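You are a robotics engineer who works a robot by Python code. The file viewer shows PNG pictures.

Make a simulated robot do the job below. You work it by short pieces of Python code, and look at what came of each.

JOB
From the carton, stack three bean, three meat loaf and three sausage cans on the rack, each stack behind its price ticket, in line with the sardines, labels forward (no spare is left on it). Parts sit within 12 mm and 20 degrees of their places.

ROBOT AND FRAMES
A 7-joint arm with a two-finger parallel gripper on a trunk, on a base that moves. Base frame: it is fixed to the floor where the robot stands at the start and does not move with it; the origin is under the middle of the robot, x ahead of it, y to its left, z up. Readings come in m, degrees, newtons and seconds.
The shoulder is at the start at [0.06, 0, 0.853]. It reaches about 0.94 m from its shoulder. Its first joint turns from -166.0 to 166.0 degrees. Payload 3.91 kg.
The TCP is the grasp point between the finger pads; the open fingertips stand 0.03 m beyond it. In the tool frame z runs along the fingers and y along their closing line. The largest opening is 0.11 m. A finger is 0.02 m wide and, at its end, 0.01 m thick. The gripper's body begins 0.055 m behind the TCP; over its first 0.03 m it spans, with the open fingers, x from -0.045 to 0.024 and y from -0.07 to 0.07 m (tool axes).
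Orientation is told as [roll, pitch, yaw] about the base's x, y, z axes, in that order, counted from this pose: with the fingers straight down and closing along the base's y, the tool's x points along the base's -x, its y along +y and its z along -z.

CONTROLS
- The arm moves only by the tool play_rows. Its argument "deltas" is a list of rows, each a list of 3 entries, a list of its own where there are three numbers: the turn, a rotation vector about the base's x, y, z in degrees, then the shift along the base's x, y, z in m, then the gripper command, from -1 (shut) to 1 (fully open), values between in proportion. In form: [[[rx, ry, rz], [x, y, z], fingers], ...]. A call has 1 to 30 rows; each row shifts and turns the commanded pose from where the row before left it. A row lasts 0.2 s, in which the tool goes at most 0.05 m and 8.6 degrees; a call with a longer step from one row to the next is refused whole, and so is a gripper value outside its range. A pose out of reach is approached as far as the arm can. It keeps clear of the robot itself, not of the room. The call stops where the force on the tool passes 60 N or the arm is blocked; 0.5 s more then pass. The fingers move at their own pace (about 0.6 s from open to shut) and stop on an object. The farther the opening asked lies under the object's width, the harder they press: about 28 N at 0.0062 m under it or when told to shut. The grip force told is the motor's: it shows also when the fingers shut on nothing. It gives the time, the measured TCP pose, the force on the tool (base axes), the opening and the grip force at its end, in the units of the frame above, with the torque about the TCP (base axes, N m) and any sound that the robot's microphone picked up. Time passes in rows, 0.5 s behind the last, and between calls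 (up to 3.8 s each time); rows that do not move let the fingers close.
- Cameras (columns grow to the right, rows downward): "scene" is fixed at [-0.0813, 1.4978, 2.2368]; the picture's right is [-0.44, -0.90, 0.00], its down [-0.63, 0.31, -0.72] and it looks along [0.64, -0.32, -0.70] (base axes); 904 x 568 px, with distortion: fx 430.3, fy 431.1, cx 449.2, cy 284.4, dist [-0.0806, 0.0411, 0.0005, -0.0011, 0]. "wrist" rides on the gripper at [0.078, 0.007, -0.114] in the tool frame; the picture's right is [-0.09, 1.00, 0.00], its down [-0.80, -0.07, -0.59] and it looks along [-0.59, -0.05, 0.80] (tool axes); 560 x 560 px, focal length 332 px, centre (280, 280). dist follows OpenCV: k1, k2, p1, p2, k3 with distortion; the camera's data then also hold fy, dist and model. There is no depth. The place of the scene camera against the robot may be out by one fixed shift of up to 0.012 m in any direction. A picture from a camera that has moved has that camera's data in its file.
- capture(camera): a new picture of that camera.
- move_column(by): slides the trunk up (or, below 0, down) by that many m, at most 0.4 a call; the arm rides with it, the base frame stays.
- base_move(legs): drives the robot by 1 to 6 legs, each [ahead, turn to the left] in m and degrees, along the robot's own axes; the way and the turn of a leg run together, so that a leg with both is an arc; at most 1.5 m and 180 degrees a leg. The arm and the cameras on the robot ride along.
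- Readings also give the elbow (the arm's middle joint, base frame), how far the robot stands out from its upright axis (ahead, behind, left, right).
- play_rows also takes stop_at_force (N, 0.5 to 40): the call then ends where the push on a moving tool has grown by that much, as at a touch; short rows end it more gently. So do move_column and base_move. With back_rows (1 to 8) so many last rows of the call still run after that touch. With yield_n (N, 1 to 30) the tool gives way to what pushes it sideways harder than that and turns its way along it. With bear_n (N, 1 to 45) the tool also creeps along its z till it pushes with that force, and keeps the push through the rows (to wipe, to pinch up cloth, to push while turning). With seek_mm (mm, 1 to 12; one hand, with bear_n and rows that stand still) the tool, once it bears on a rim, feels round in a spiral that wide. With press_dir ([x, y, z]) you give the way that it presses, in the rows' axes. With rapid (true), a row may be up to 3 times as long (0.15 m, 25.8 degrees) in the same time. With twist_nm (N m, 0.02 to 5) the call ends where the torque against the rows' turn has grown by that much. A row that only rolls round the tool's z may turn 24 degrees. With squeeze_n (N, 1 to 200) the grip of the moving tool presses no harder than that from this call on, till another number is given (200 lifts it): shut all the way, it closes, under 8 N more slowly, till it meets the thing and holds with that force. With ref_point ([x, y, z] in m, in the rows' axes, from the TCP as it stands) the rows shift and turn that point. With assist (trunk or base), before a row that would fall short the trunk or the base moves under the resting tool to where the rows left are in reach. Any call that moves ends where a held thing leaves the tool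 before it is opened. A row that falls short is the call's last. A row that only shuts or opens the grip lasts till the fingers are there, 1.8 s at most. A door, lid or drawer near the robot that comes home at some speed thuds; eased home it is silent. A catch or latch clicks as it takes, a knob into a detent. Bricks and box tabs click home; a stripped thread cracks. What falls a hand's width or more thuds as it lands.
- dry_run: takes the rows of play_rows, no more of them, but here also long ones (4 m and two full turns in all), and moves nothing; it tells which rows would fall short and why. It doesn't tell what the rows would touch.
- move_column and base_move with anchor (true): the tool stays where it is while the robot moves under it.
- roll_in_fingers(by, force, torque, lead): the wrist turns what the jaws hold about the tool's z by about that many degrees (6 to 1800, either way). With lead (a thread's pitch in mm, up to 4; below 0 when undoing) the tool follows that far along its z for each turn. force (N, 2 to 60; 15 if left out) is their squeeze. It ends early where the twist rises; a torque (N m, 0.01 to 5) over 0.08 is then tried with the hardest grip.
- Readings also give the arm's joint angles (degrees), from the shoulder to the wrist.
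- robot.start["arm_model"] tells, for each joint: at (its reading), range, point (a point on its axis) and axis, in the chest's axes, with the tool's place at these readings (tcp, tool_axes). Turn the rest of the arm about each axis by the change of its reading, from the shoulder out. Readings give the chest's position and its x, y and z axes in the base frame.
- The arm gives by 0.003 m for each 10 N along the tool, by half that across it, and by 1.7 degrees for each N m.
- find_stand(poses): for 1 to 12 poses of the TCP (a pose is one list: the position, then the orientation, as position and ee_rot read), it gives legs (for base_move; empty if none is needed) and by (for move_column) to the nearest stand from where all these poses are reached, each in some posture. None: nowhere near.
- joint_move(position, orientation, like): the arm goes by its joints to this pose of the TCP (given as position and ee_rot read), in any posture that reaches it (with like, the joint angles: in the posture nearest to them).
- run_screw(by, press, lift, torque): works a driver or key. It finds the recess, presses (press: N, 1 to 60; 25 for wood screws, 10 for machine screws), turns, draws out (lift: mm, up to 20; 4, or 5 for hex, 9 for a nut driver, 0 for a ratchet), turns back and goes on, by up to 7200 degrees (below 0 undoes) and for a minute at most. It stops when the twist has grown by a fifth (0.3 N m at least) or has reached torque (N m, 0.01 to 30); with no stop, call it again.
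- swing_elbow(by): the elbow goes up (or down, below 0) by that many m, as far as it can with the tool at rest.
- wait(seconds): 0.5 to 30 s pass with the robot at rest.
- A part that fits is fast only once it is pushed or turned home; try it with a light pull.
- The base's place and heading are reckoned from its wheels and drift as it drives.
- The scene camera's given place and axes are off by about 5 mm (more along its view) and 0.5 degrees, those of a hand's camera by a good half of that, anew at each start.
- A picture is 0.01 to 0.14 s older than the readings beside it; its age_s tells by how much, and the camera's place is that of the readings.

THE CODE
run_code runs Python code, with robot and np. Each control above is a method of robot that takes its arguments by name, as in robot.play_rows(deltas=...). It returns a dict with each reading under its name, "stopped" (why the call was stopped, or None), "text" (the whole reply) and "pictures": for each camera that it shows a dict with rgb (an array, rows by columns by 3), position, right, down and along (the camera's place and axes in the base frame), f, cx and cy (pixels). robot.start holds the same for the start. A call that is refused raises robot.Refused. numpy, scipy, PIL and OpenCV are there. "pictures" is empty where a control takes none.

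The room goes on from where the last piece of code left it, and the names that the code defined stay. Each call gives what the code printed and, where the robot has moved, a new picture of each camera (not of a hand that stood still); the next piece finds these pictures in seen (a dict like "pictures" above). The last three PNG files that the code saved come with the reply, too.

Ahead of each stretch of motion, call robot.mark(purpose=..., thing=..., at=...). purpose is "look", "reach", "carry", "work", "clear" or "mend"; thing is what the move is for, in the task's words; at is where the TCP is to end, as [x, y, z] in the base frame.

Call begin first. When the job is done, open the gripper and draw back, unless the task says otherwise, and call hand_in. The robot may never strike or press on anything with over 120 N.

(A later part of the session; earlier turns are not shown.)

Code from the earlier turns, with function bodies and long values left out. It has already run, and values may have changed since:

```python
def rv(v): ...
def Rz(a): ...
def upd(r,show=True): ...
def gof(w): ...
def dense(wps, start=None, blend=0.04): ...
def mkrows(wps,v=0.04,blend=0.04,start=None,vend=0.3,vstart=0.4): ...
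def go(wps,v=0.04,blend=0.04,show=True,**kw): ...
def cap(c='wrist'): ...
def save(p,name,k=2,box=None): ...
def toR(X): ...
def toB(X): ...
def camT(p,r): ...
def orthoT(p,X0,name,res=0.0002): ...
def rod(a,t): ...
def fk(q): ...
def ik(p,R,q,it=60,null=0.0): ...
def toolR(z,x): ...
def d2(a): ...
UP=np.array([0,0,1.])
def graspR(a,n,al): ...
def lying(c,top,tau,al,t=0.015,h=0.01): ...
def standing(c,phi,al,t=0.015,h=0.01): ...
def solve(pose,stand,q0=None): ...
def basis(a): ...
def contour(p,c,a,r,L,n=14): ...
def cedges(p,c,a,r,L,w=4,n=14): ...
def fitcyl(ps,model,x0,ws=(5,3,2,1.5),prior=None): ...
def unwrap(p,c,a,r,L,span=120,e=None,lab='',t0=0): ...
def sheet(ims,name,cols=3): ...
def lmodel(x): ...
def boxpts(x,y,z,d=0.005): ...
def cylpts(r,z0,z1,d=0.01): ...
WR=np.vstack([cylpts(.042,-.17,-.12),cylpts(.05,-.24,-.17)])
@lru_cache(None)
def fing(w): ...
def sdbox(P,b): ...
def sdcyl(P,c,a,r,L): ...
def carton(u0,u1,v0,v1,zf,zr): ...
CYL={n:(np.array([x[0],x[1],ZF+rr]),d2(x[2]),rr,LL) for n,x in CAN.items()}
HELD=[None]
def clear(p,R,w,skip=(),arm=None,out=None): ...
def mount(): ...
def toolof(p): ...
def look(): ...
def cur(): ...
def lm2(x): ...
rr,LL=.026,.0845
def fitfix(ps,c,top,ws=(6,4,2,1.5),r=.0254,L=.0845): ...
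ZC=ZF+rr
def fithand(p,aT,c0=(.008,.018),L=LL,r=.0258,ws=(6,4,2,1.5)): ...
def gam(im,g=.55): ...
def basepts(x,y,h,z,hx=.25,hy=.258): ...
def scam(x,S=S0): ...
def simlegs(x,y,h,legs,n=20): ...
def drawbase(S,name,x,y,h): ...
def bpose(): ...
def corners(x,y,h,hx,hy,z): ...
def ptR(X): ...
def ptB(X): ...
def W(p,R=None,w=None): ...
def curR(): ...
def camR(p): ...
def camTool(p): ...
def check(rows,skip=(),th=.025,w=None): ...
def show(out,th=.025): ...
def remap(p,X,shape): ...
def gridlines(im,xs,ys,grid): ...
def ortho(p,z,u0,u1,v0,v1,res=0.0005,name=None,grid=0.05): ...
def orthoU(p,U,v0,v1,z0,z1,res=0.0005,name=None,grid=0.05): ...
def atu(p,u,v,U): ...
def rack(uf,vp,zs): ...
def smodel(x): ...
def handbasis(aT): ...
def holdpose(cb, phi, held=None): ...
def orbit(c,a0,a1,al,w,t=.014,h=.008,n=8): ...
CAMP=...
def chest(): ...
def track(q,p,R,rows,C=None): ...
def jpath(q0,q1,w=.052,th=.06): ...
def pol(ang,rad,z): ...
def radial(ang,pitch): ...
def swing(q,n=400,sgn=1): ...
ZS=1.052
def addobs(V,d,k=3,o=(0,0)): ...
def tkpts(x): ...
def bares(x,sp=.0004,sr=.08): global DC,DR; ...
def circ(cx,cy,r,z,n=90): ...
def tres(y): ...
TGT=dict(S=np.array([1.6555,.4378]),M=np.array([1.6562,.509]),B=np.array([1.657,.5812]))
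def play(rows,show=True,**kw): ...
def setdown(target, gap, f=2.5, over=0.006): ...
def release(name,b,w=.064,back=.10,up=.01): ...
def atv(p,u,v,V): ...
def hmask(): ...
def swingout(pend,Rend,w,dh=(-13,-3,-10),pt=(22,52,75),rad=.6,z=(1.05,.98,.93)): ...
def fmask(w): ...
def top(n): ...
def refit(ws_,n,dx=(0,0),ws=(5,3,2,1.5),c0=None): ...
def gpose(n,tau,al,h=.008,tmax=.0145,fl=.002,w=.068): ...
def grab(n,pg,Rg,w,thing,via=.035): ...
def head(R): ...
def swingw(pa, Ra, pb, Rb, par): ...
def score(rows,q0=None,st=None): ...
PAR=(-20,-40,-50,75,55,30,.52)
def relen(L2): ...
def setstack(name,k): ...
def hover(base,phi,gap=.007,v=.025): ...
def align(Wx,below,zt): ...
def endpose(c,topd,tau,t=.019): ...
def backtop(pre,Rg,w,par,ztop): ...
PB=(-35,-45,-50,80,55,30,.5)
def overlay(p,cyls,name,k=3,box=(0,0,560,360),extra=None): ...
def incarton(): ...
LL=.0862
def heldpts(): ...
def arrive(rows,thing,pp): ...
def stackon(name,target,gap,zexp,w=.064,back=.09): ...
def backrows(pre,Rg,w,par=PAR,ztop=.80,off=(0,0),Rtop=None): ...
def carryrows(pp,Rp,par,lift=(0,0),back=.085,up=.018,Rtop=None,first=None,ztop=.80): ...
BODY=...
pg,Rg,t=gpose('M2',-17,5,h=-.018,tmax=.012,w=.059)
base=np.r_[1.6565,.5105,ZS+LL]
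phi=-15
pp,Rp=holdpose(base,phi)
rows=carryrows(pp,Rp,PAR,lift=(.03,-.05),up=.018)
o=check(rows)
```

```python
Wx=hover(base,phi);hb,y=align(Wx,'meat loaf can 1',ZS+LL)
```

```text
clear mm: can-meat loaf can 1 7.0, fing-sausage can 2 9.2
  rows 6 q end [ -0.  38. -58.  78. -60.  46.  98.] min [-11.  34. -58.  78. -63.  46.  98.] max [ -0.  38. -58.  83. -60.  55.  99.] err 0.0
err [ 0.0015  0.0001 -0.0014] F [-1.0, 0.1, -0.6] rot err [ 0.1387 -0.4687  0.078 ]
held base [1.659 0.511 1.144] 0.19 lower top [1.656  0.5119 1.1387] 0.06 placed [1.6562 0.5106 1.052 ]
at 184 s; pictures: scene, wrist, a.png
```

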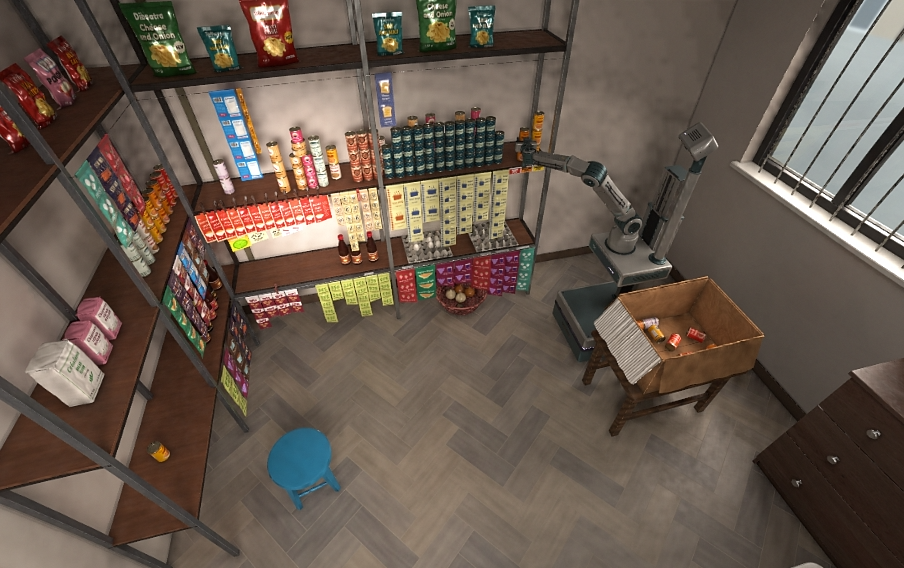

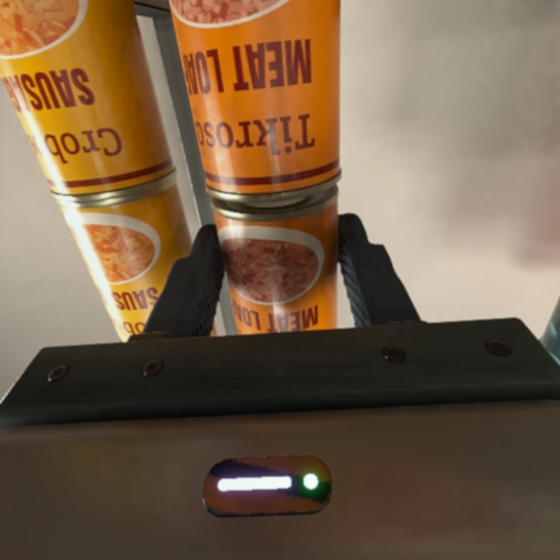

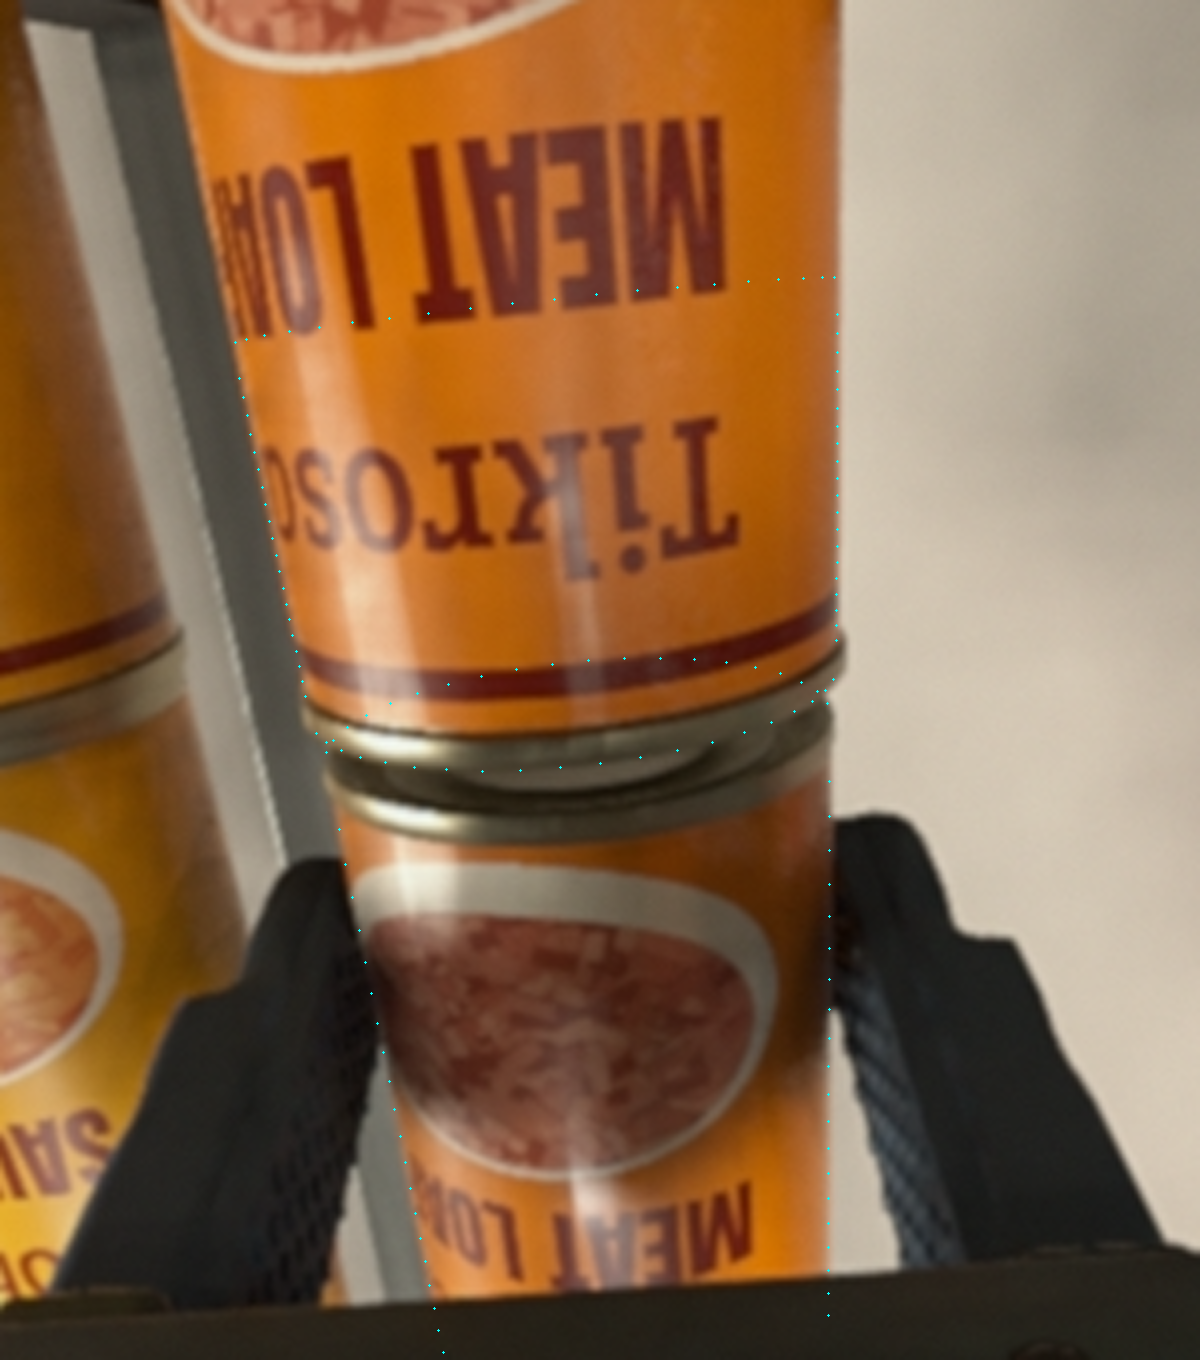

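```python
p,R=curR();c,a,_,L=HELD[0];b0=p+R@(c-a*L/2);tg=b0[:2]+(y-hb)[:2];print(b0,tg)
Wy=stackon('meat loaf can 2',tg,.0056,ZS+LL,w=.06,back=.09)
```

```text
[1.6582 0.5107 1.144 ] [1.6552 0.5117]
STOP: stopped in row 7: the force on the tool changed by as much as was asked; the commanded pose now lies on the row's line, as far along as the tool got
F [0.2, 0.4, -0.1] M [-0.02, 0.04, -0.03] down 0.0056 base [1.6542 0.512  1.1384] axis [-0.0082  0.0001  1.    ]
  clear mm: fing-meat loaf can 2 3.9, fing-sausage can 2 6.7
  rows 6 q end [-14.  35. -61.  84. -62.  55. 101.] min [-14.  35. -61.  79. -62.  46. 101.] max [ -1.  38. -57.  84. -62.  55. 101.] err 0.0
F [0.3, 0.9, -0.5] 0.0598 [-13.4, 34.2, -59.2, 84.6, -63.3, 55.4, 101.7]
at 187 s; pictures: scene, wrist, b.png, a.png
```

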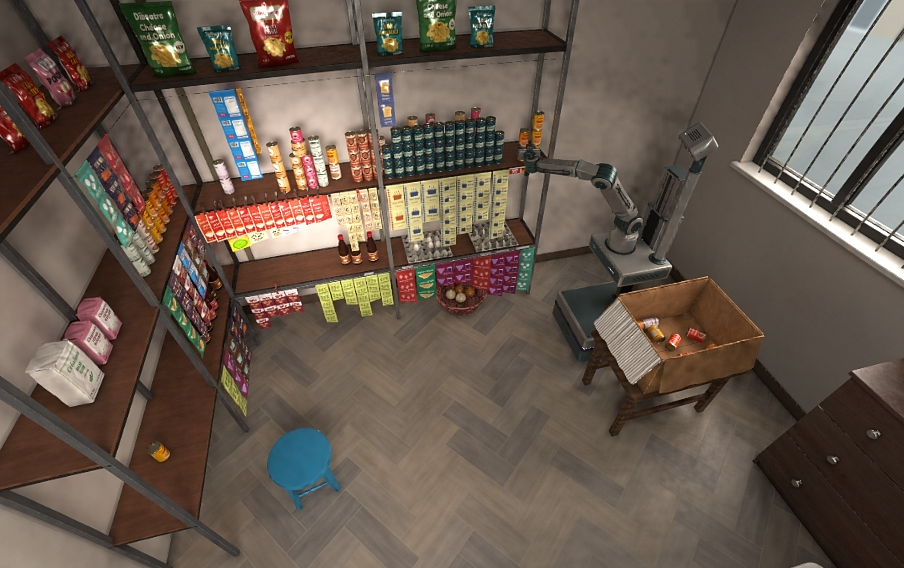

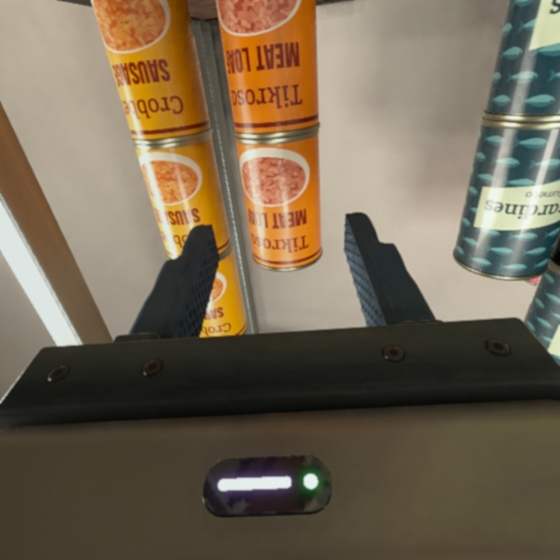

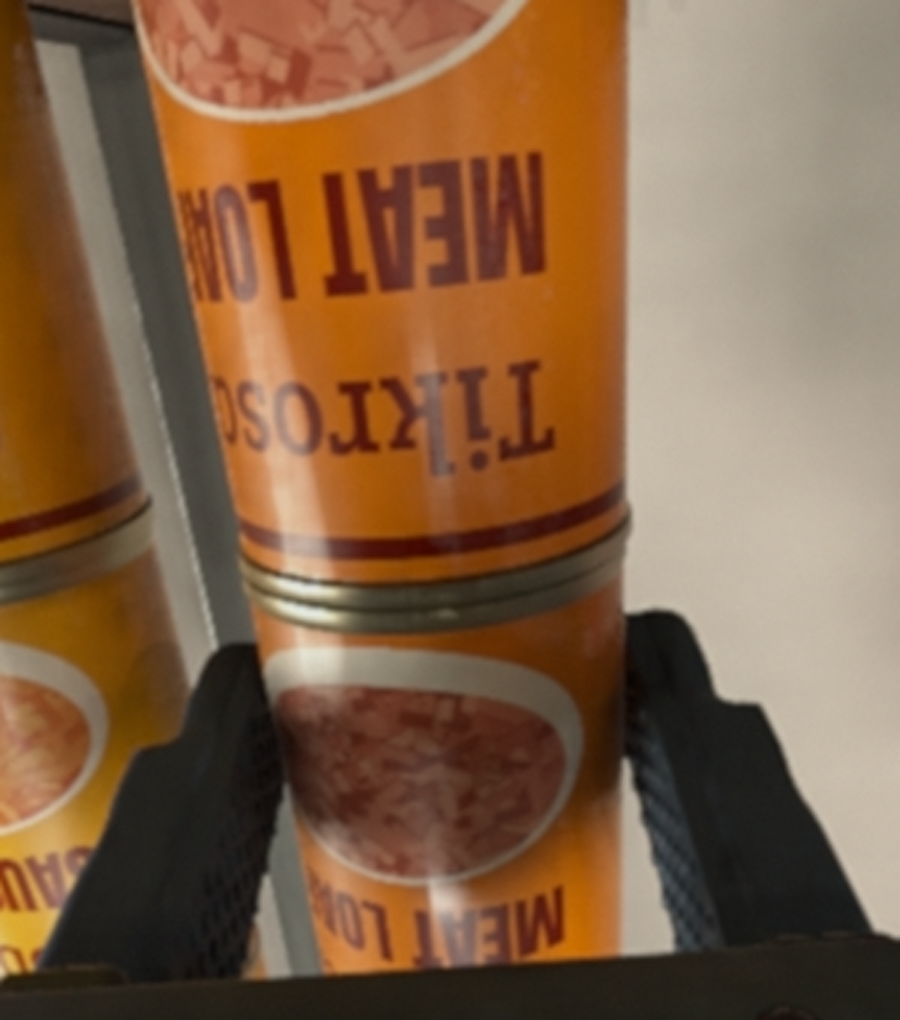

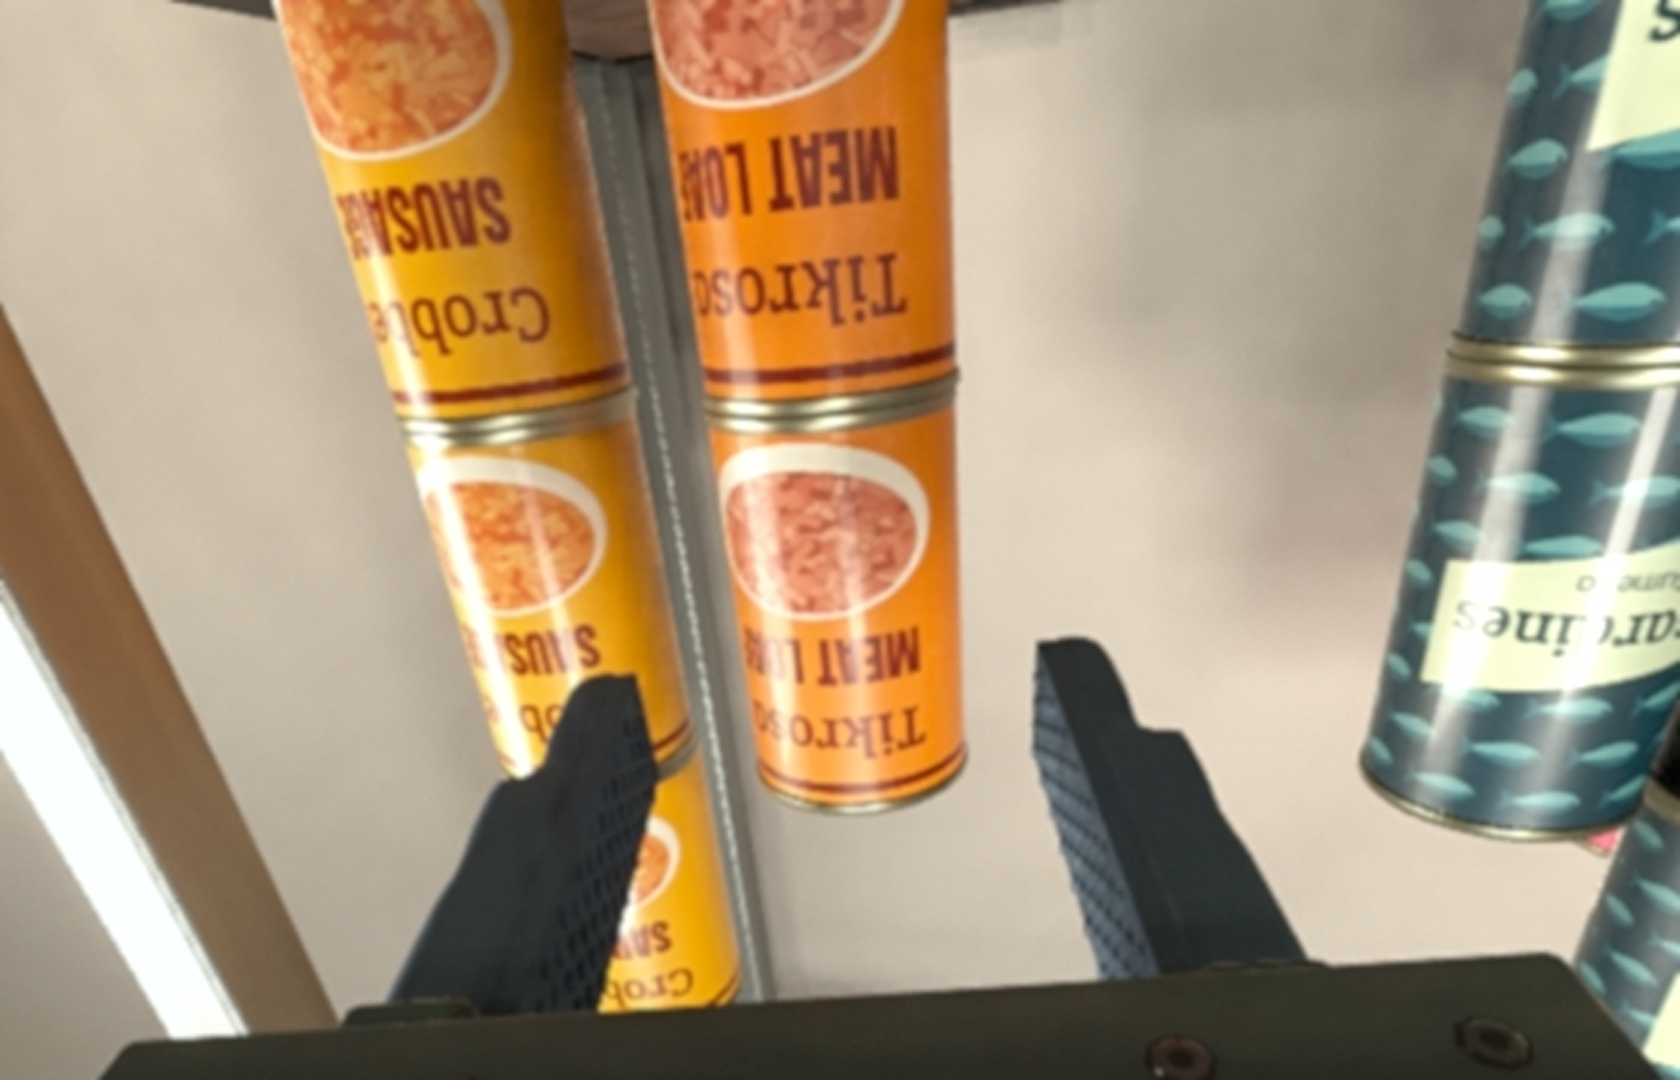

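```python
setstack('meat loaf can 2',2)
# refit M5 with the two latest views in the carton
cM=CYL['M5'][0]
for tau in (-10,-15,-20,-25):
    p,R=endpose(cM,top('M5'),tau);o={};clear(p,R,.102,(),None,o);print(tau);show(o,.03)
print(CAMP.min(0),CAMP.max(0),WR.min(0),WR.max(0),BODY.min(0),BODY.max(0))
keep=CYL.pop('M5')
res=[]
for u in np.arange(.54,.73,.02):
  for v in np.arange(.10,.25,.02):
    for tp in (150,165,180,195,210):
        c=np.array([u,v,ZC]);o={};p,R=endpose(c,tp,-50);clear(p,R,.102,('floor',),None,o)
        p,R=lying(c,tp,12,10,.0145,.008);clear(p,R,.07,('floor',),None,o)
        res.append((min(o.values()),u,v,tp,min(o,key=o.get)))
res.sort(key=lambda x:-x[0])
for x in res[:15]:print(np.round(x[:4],3),x[4])
CYL['M5']=keep
```

```text
-10
  clear mm: body-left -6.5, fing-floor 5.6, fing-M5 7.5, wrist-left 9.1, fing-left 13.9
-15
  clear mm: body-left -0.0, fing-floor 5.1, fing-M5 7.5, fing-left 12.4, wrist-left 21.0
-20
  clear mm: fing-floor 4.7, body-left 6.7, fing-M5 7.5, fing-left 11.1
-25
  clear mm: fing-floor 4.6, fing-M5 7.5, fing-left 9.9, body-left 13.5
[ 0.02   -0.0103 -0.15  ] [ 0.1086  0.0255 -0.1017] [-0.05 -0.05 -0.24] [ 0.05  0.05 -0.12] [-0.046 -0.06  -0.115] [ 0.027  0.06  -0.055]
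[  0.01   0.58   0.14 180.  ] ('cam', 'B3')
[  0.009   0.66    0.16  195.   ] ('cam', 'B3')
[  0.008   0.54    0.14  195.   ] ('cam', 'B1')
[  0.007   0.62    0.14  210.   ] ('body', 'B3')
[  0.006   0.58    0.12  180.   ] ('body', 'B3')
[  0.004   0.54    0.22  210.   ] ('body', 'left')
[  0.003   0.56    0.22  210.   ] ('cam', 'S3')
[  0.003   0.56    0.16  150.   ] ('cam', 'B1')
[  0.002   0.64    0.14  210.   ] ('body', 'S3')
[  0.002   0.54    0.2   195.   ] ('cam', 'B3')
[  0.002   0.68    0.16  195.   ] ('fing', 'M4')
[  0.001   0.54    0.12  195.   ] ('body', 'B1')
[  0.001   0.66    0.14  195.   ] ('body', 'S3')
[  0.001   0.56    0.14  150.   ] ('cam', 'B1')
[  0.     0.56   0.12 195.  ] ('body', 'B1')
at 187 s; pictures: none, as the robot has not moved
```

```python
for n,tau in (('B1',-4),('B3',15),('B3',12),('B2',-3)):
  for al in (10,20):
    pg,Rg,t=gpose(n,tau,al,w=.07);o={};clear(pg,Rg,.07,(),None,o);print(n,tau,al,round(t,4));show(o,.025)
    c,a,_,_=CYL[n];H=(Rg.T@(c-pg),Rg.T@a,rr,LL)
    for k in (0,1,2):
        pp,Rp=holdpose(np.r_[TGT['B'],ZS+k*LL],0,H);o={};clear(pp,Rp,.059,(),None,o);print('   layer',k+1,end='');show(o,.025)
    pre=pg-Rg[:,2]*.085
    for par in (PAR,PB,(-10,-30,-45,75,55,30,.52)):
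        print('   ',score(backrows(pre,Rg,.07,par)))
```

```text
B1 -4 10 0.0145
  clear mm: fing-floor 6.9, fing-pink 8.1, fing-B1 9.0
   layer 1  clear mm: fing-meat loaf can 1 3.8, fing-sard0 7.1, fing-meat loaf can 2 21.8
   layer 2  clear mm: fing-meat loaf can 2 1.8, fing-sard0 7.1
   layer 3  clear mm: 
    {'n': 42, 'end': array([-95.,  71.,  24.,  75., -48.,  47., -34.]), 'margin': 38, 'step': np.float64(3.2), 'travel': 626, 'err': np.float64(0.0)}
    {'n': 43, 'end': array([-95.,  71.,  24.,  75., -48.,  47., -34.]), 'margin': 37, 'step': np.float64(3.7), 'travel': 635, 'err': np.float64(0.0)}
    {'n': 42, 'end': array([-97.,  70.,  21.,  75., -45.,  46., -36.]), 'margin': 36, 'step': np.float64(3.7), 'travel': 644, 'err': np.float64(0.0)}
B1 -4 20 0.0145
  clear mm: fing-floor 5.9, fing-pink 7.5, fing-B1 9.0
   layer 1  clear mm: fing-meat loaf can 1 3.0, fing-sard0 6.0, fing-meat loaf can 2 17.0
   layer 2  clear mm: fing-meat loaf can 2 1.1, fing-sard0 6.0
   layer 3  clear mm: 
    {'n': 43, 'end': array([-102.,   75.,   22.,   66.,  -51.,   58.,  -31.]), 'margin': 39, 'step': np.float64(3.1), 'travel': 643, 'err': np.float64(0.0)}
    {'n': 44, 'end': array([-102.,   75.,   22.,   66.,  -51.,   58.,  -31.]), 'margin': 37, 'step': np.float64(3.6), 'travel': 650, 'err': np.float64(0.0)}
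    {'n': 42, 'end': array([-103.,   74.,   20.,   66.,  -48.,   57.,  -32.]), 'margin': 37, 'step': np.float64(3.7), 'travel': 662, 'err': np.float64(0.0)}
B3 15 10 0.0112
  clear mm: fing-S3 0.3, fing-floor 2.0, fing-B3 9.0
   layer 1  clear mm: fing-meat loaf can 1 5.2, fing-sard0 7.5, fing-meat loaf can 2 21.8
   layer 2  clear mm: fing-meat loaf can 2 3.0, fing-sard0 7.5
   layer 3  clear mm: 
    {'n': 46, 'end': array([-158.,  108.,  -87.,   88.,   90.,   86.,  172.]), 'margin': 0, 'step': np.float64(9.4), 'travel': 1086, 'err': np.float64(0.2107)}
    {'n': 44, 'end': array([-158.,  108.,  -87.,   88.,   90.,   86.,  172.]), 'margin': 0, 'step': np.float64(9.8), 'travel': 1040, 'err': np.float64(0.2107)}
    {'n': 46, 'end': array([-95.,  68.,  27.,  88., -51.,  54., -68.]), 'margin': 33, 'step': np.float64(3.8), 'travel': 696, 'err': np.float64(0.0)}
B3 15 20 0.01
  clear mm: fing-S3 0.5, fing-floor 2.0, fing-B3 9.0
   layer 1  clear mm: fing-meat loaf can 1 4.6, fing-sard0 7.5, fing-meat loaf can 2 17.0
   layer 2  clear mm: fing-meat loaf can 2 2.5, fing-sard0 7.5
   layer 3  clear mm: 
    {'n': 46, 'end': array([-164.,  114.,  -90.,   90.,   90.,   84.,  172.]), 'margin': 0, 'step': np.float64(10.3), 'travel': 1141, 'err': np.float64(0.2325)}
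    {'n': 44, 'end': array([-164.,  114.,  -90.,   90.,   90.,   84.,  172.]), 'margin': 0, 'step': np.float64(10.7), 'travel': 1094, 'err': np.float64(0.2325)}
    {'n': 47, 'end': array([-102.,   68.,   25.,   90.,  -60.,   56.,  -56.]), 'margin': 33, 'step': np.float64(3.7), 'travel': 702, 'err': np.float64(0.0)}
B3 12 10 0.0134
  clear mm: fing-S3 -0.4, fing-floor 2.0, fing-B3 9.0
   layer 1  clear mm: fing-meat loaf can 1 4.2, fing-sard0 7.5, fing-meat loaf can 2 21.8
   layer 2  clear mm: fing-meat loaf can 2 2.1, fing-sard0 7.5
   layer 3  clear mm: 
    {'n': 46, 'end': array([-159.,  105.,  -83.,   92.,   90.,   81.,  172.]), 'margin': 0, 'step': np.float64(9.4), 'travel': 1078, 'err': np.float64(0.1994)}
    {'n': 44, 'end': array([-159.,  105.,  -83.,   92.,   90.,   81.,  172.]), 'margin': 0, 'step': np.float64(9.9), 'travel': 1031, 'err': np.float64(0.1994)}
    {'n': 46, 'end': array([-95.,  66.,  26.,  92., -53.,  49., -65.]), 'margin': 33, 'step': np.float64(3.8), 'travel': 692, 'err': np.float64(0.0)}
B3 12 20 0.0123
  clear mm: fing-S3 -1.2, fing-floor 2.0, fing-B3 9.0
   layer 1  clear mm: fing-meat loaf can 1 3.7, fing-sard0 7.0, fing-meat loaf can 2 17.1
   layer 2  clear mm: fing-meat loaf can 2 1.7, fing-sard0 7.0
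   layer 3  clear mm: 
    {'n': 46, 'end': array([-164.,  111.,  -86.,   94.,   90.,   78.,  172.]), 'margin': 0, 'step': np.float64(10.3), 'travel': 1128, 'err': np.float64(0.217)}
    {'n': 44, 'end': array([-164.,  111.,  -86.,   94.,   90.,   78.,  172.]), 'margin': 0, 'step': np.float64(10.8), 'travel': 1084, 'err': np.float64(0.217)}
    {'n': 47, 'end': array([-101.,   66.,   24.,   93.,  -62.,   52.,  -53.]), 'margin': 32, 'step': np.float64(3.7), 'travel': 697, 'err': np.float64(0.0)}
B2 -3 10 0.0145
  clear mm: fing-floor 7.7, fing-B2 9.0
   layer 1  clear mm: fing-meat loaf can 1 3.8, fing-sard0 7.1, fing-meat loaf can 2 21.8
   layer 2  clear mm: fing-meat loaf can 2 1.8, fing-sard0 7.1
   layer 3  clear mm: 
    {'n': 37, 'end': array([-116.,   57.,    1.,  104.,   25.,   11.,  141.]), 'margin': 18, 'step': np.float64(6.6), 'travel': 647, 'err': np.float64(0.0)}
    {'n': 36, 'end': array([-117.,   57.,    1.,  104.,   26.,   11.,  140.]), 'margin': 19, 'step': np.float64(5.7), 'travel': 632, 'err': np.float64(0.0)}
    {'n': 38, 'end': array([-117.,   57.,    1.,  104.,   27.,   11.,  139.]), 'margin': 20, 'step': np.float64(6.9), 'travel': 687, 'err': np.float64(0.0)}
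B2 -3 20 0.0145
  clear mm: fing-floor 6.6, fing-B2 9.0
   layer 1  clear mm: fing-meat loaf can 1 3.0, fing-sard0 6.0, fing-meat loaf can 2 17.0
   layer 2  clear mm: fing-meat loaf can 2 1.1, fing-sard0 6.0
   layer 3  clear mm: 
    {'n': 37, 'end': array([-100.,   59.,   19.,  113.,   33.,   -9.,  123.]), 'margin': 26, 'step': np.float64(5.8), 'travel': 680, 'err': np.float64(0.0)}
    {'n': 36, 'end': array([-100.,   59.,   19.,  113.,   34.,   -9.,  122.]), 'margin': 26, 'step': np.float64(5.1), 'travel': 668, 'err': np.float64(0.0)}
    {'n': 38, 'end': array([-99.,  59.,  19., 113.,  35., -10., 120.]), 'margin': 26, 'step': np.float64(6.1), 'travel': 721, 'err': np.float64(0.0)}
at 187 s; pictures: none, as the robot has not moved
```

```python
w=camR(Wy);w['mask']=fmask(.06)
def fitup(w,c0,k0,k1,ws=(4,3,2,1.5)):
    m=lambda y:(np.array([y[0],y[1],ZS+(k0+k1)/2*LL]),UP,.0258,(k1-k0)*LL)
    return fitcyl([w],m,np.array(c0),ws=ws)
print(fitup(w,(1.656,.511),0,1),fitup(w,(1.656,.511),1,2),fitup(w,(1.661,.655),0,2),fitup(w,(1.656,.437),0,1))
CYL['meat loaf can 2']=(np.r_[1.6555,.5115,ZS+1.5*LL],UP,rr,LL);CYL['meat loaf can 1']=(np.r_[1.656,.5113,ZS+.5*LL],UP,rr,LL)
TGT['B']=np.array([1.6572,.5838])
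for al,tm in ((5,.012),(5,.0145),(10,.012)):
    n,tau='B1',-4
    pg,Rg,t=gpose(n,tau,al,w=.068,tmax=tm);o={};clear(pg,Rg,.068,(),None,o);print(n,tau,al,round(t,4));show(o,.025)
    c,a,_,_=CYL[n];H=(Rg.T@(c-pg),Rg.T@a,rr,LL)
    for k in (0,1):
        pp,Rp=holdpose(np.r_[TGT['B'],ZS+k*LL],0,H);o={};clear(pp,Rp,.058,(),None,o);print('   layer',k+1,end='');show(o,.035)
```

```text
(array([1.6552, 0.5124]), np.float64(0.011386142111728953)) (array([1.6564, 0.5118]), np.float64(0.24216150135301043)) (array([1.6608, 0.6544]), np.float64(0.0)) (array([1.6632, 0.4333]), np.float64(0.1598071032857753))
B1 -4 5 0.012
  clear mm: fing-B1 8.0, fing-pink 9.1, fing-floor 10.1
   layer 1  clear mm: fing-sard0 6.4, fing-meat loaf can 1 7.1, fing-meat loaf can 2 24.5, body-strips 32.0, body-shelf 32.6, cam-strips 33.9
   layer 2  clear mm: fing-sard0 6.4, fing-meat loaf can 2 6.6
B1 -4 5 0.0145
  clear mm: fing-floor 7.7, fing-B1 8.0, fing-pink 9.1
   layer 1  clear mm: fing-meat loaf can 1 5.9, fing-sard0 6.4, fing-meat loaf can 2 24.4, cam-strips 31.6, body-strips 31.8, body-shelf 32.3
   layer 2  clear mm: fing-meat loaf can 2 5.5, fing-sard0 6.4
B1 -4 10 0.012
  clear mm: fing-B1 8.0, fing-pink 9.1, fing-floor 9.4
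   layer 1  clear mm: fing-sard0 6.4, fing-meat loaf can 1 6.6, fing-meat loaf can 2 22.9
   layer 2  clear mm: fing-meat loaf can 2 6.2, fing-sard0 6.4
at 187 s; pictures: none, as the robot has not moved
```

```python
pg,Rg,t=gpose('B1',-4,7,w=.068,tmax=.0125);pre=pg-Rg[:,2]*.085
best=None
for par in (PAR,(-10,-30,-45,75,55,30,.52),(0,-25,-45,75,55,30,.52)):
  for rt in (0,-25,-45):
    Rt=rv([0,0,rt])@Rg
    rows=backrows(pre,Rg,.068,par,off=(.02,.05),Rtop=Rt);s=score(rows);print(par,rt,s)
    if s['err']<.001 and (best is None or s['travel']+4*s['n']<best[0]):best=(s['travel']+4*s['n'],rows)
rows=best[1];o=check(rows,th=.04)
```

```text
(-20, -40, -50, 75, 55, 30, 0.52) 0 {'n': 42, 'end': array([-94.,  70.,  24.,  77., -46.,  44., -36.]), 'margin': 37, 'step': np.float64(3.2), 'travel': 621, 'err': np.float64(0.0)}
(-20, -40, -50, 75, 55, 30, 0.52) -25 {'n': 40, 'end': array([-93.,  70.,  24.,  77., -47.,  44., -36.]), 'margin': 37, 'step': np.float64(3.2), 'travel': 601, 'err': np.float64(0.0)}
(-20, -40, -50, 75, 55, 30, 0.52) -45 {'n': 39, 'end': array([-93.,  70.,  25.,  77., -48.,  44., -36.]), 'margin': 37, 'step': np.float64(3.2), 'travel': 602, 'err': np.float64(0.0)}
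(-10, -30, -45, 75, 55, 30, 0.52) 0 {'n': 42, 'end': array([-95.,  69.,  21.,  77., -43.,  43., -38.]), 'margin': 35, 'step': np.float64(3.7), 'travel': 637, 'err': np.float64(0.0)}
(-10, -30, -45, 75, 55, 30, 0.52) -25 {'n': 39, 'end': array([-95.,  69.,  22.,  77., -44.,  43., -38.]), 'margin': 35, 'step': np.float64(3.7), 'travel': 618, 'err': np.float64(0.0)}
(-10, -30, -45, 75, 55, 30, 0.52) -45 {'n': 39, 'end': array([-94.,  69.,  23.,  77., -45.,  43., -37.]), 'margin': 35, 'step': np.float64(3.7), 'travel': 620, 'err': np.float64(0.0)}
(0, -25, -45, 75, 55, 30, 0.52) 0 {'n': 41, 'end': array([-96.,  69.,  19.,  77., -41.,  42., -39.]), 'margin': 34, 'step': np.float64(4.5), 'travel': 647, 'err': np.float64(0.0)}
(0, -25, -45, 75, 55, 30, 0.52) -25 {'n': 38, 'end': array([-96.,  69.,  20.,  77., -41.,  42., -39.]), 'margin': 34, 'step': np.float64(4.5), 'travel': 629, 'err': np.float64(0.0)}
(0, -25, -45, 75, 55, 30, 0.52) -45 {'n': 38, 'end': array([-96.,  69.,  21.,  77., -42.,  42., -39.]), 'margin': 34, 'step': np.float64(4.5), 'travel': 632, 'err': np.float64(0.0)}
  clear mm: 
  rows 39 q end [-93.  70.  25.  77. -48.  44. -36.] min [-93.   5. -59.  77. -63.  42. -36.] max [-15.  70.  27. 110.  -9.  60. 101.] err 0.0
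at 187 s; pictures: none, as the robot has not moved
```

```python
robot.mark(purpose="reach",thing="bean can 1",at=ptB(pg).tolist())
r=play(rows);Wx=look();w=camR(Wx);w['mask']=fmask(.068)
old=CYL['B1'];refit([w],'B1');print(old[0])
overlay(w,incarton(),'a.png')
c,a,_,_=CYL['B1'];sheet([unwrap(w,c,a,.0255,LL)],'b.png',1)
```

```text
{'stopped': None, 'time': 196.6, 'position': [0.5371, -0.1587, 0.582], 'ee_rot': [-4.4, 7.5, -105.6], 'ft_force': [0.4, -0.5, 0.8], 'moment': [-0.02, 0.02, 0.04], 'opening': 0.0677, 'gripper_force': 0.1, 'joint angles': [-94.2, 69.4, 22.8, 76.6, -45.8, 43.5, -36.9], 'elbow': [0.7765, -0.0852, 1.0294]}
B1 [  0.521   -0.0043 -96.8094] 0.27
[ 0.5198 -0.0027  0.482 ]
at 197 s; pictures: scene, wrist, a.png, b.png
```

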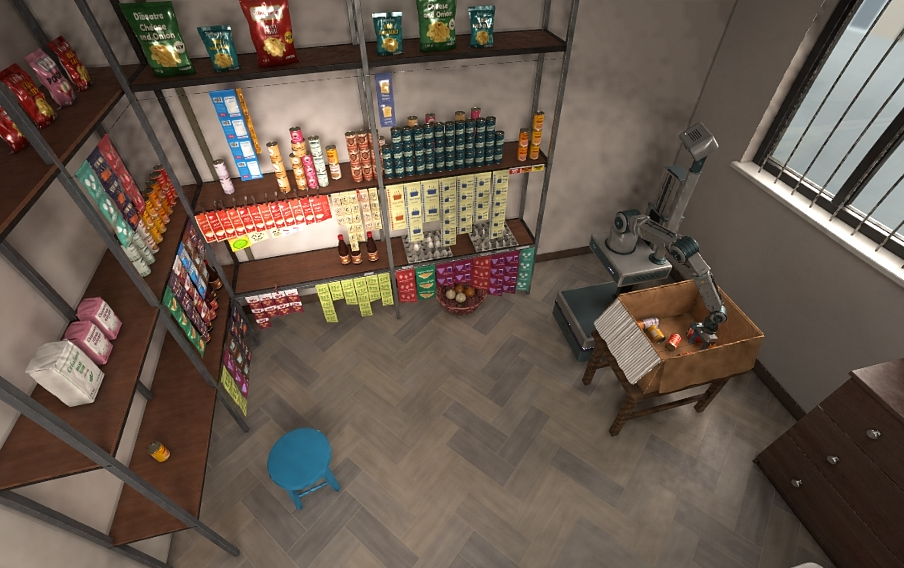

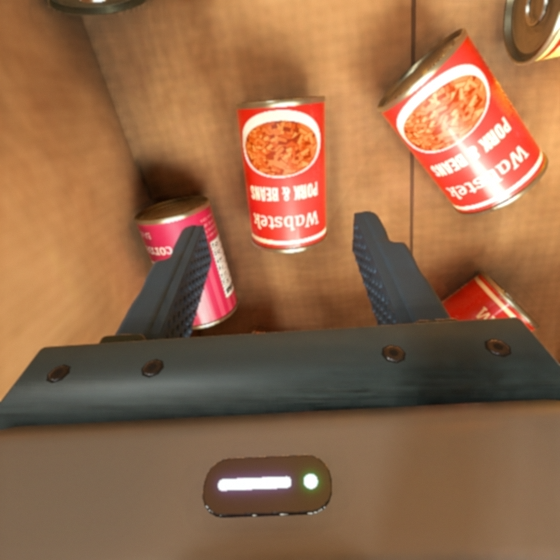

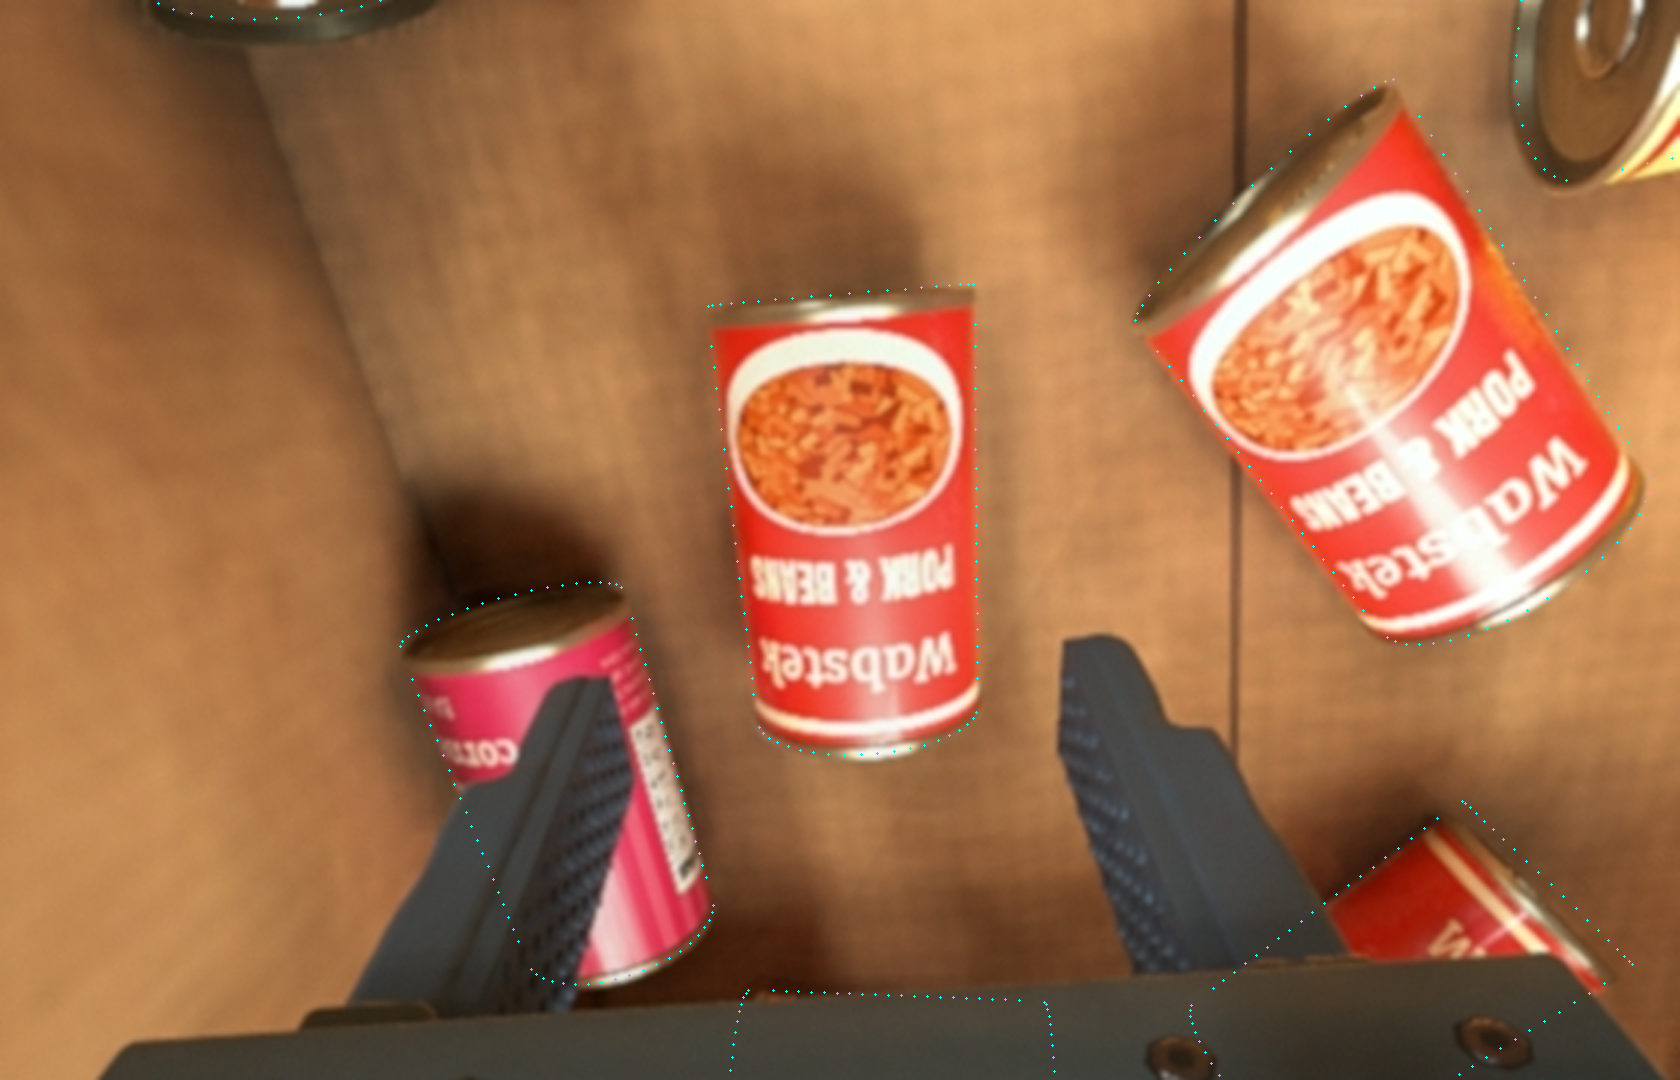

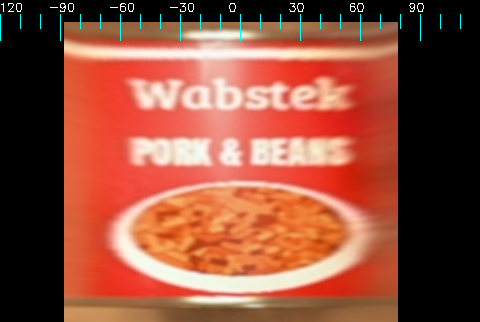

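```python
refit([w],'B3');refit([w],'S3') if False else None
pg,Rg,t=gpose('B1',-1.5,7,w=.068,tmax=.0125)
Wx=grab('B1',pg,Rg,.066,'bean can 1')
```

```text
B3 [  0.6268   0.0018 -55.2998] 0.41
  clear mm: fing-B1 7.0, fing-floor 11.3, fing-pink 11.3
  rows 7 q end [-94.  81.  23.  66. -46.  44. -40.] min [-94.  70.  23.  66. -46.  44. -40.] max [-94.  81.  23.  76. -45.  45. -37.] err 0.0
err [-0.0001 -0.0013  0.0008] F [-0.8, 0.3, 0.2]
opening 0.052 28.1 F [0.4, 0.1, 0.9]
axis in tool [-0.9932  0.0043 -0.1162] pred c [0.0085 0.     0.0199]
fit c [0.0075 0.0001 0.0229] 0.28
at 200 s; pictures: scene, wrist, a.png, b.png
```

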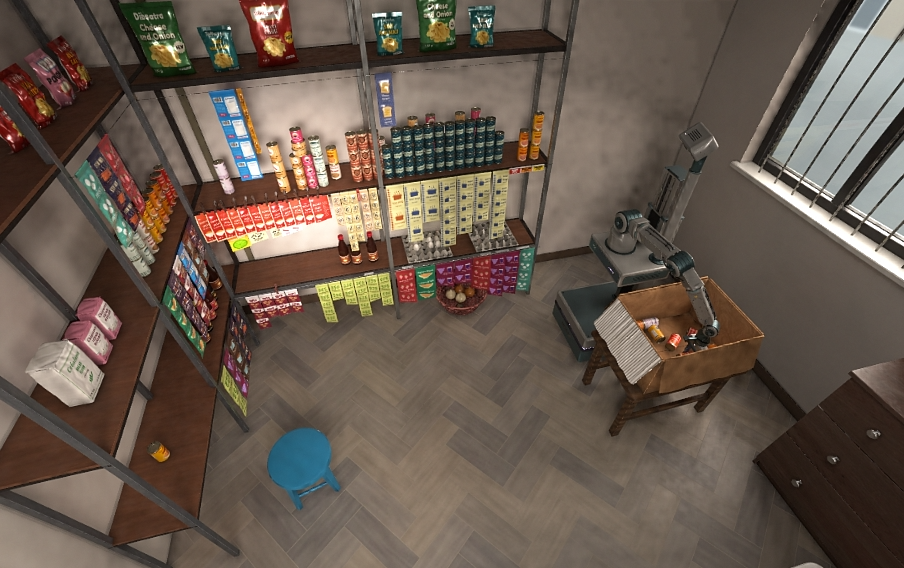

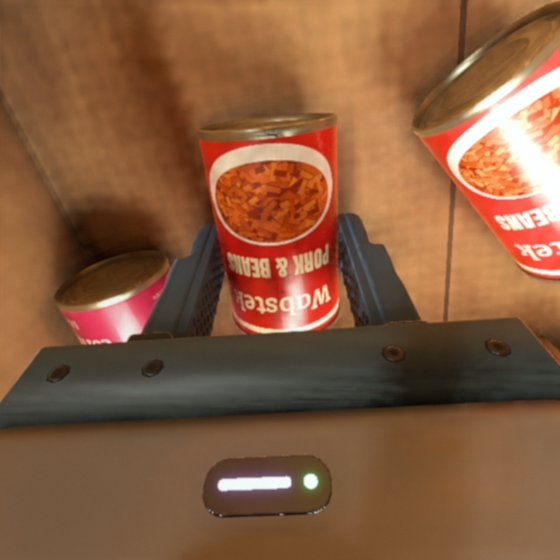

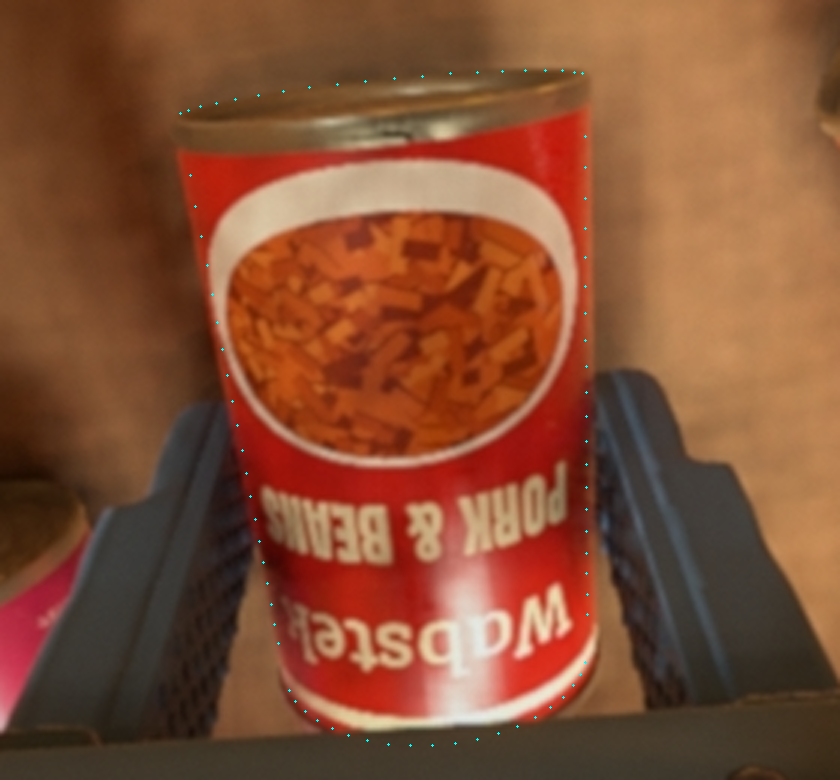

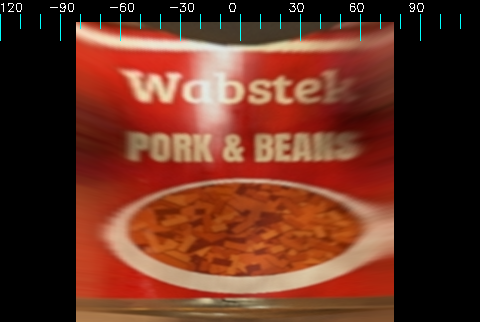

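```python
q=camTool(Wx);aT=HELD[0][1]
for c0 in [(.0085,.0199),(.008,.019),(.008,.018)]:
    cy,e,q=fithand(Wx,aT,c0=c0,L=LL,ws=(1.5,1.2));print(cy[0],e)
overlay(q,[(np.array([.008,0,.0195]),aT,.0258,LL)],'a.png',4,(170,100,390,350))
sheet([unwrap(q,np.array([.008,0,.0195]),aT,.0255,LL,e=handbasis(aT))],'b.png',1)
```

```text
[ 0.008  -0.      0.0204] 0.1420509295235981
[0.008  0.     0.0196] 0.22078942702868914
[0.008  0.0001 0.0188] 0.1723918091544132
at 200 s; pictures: a.png, b.png
```

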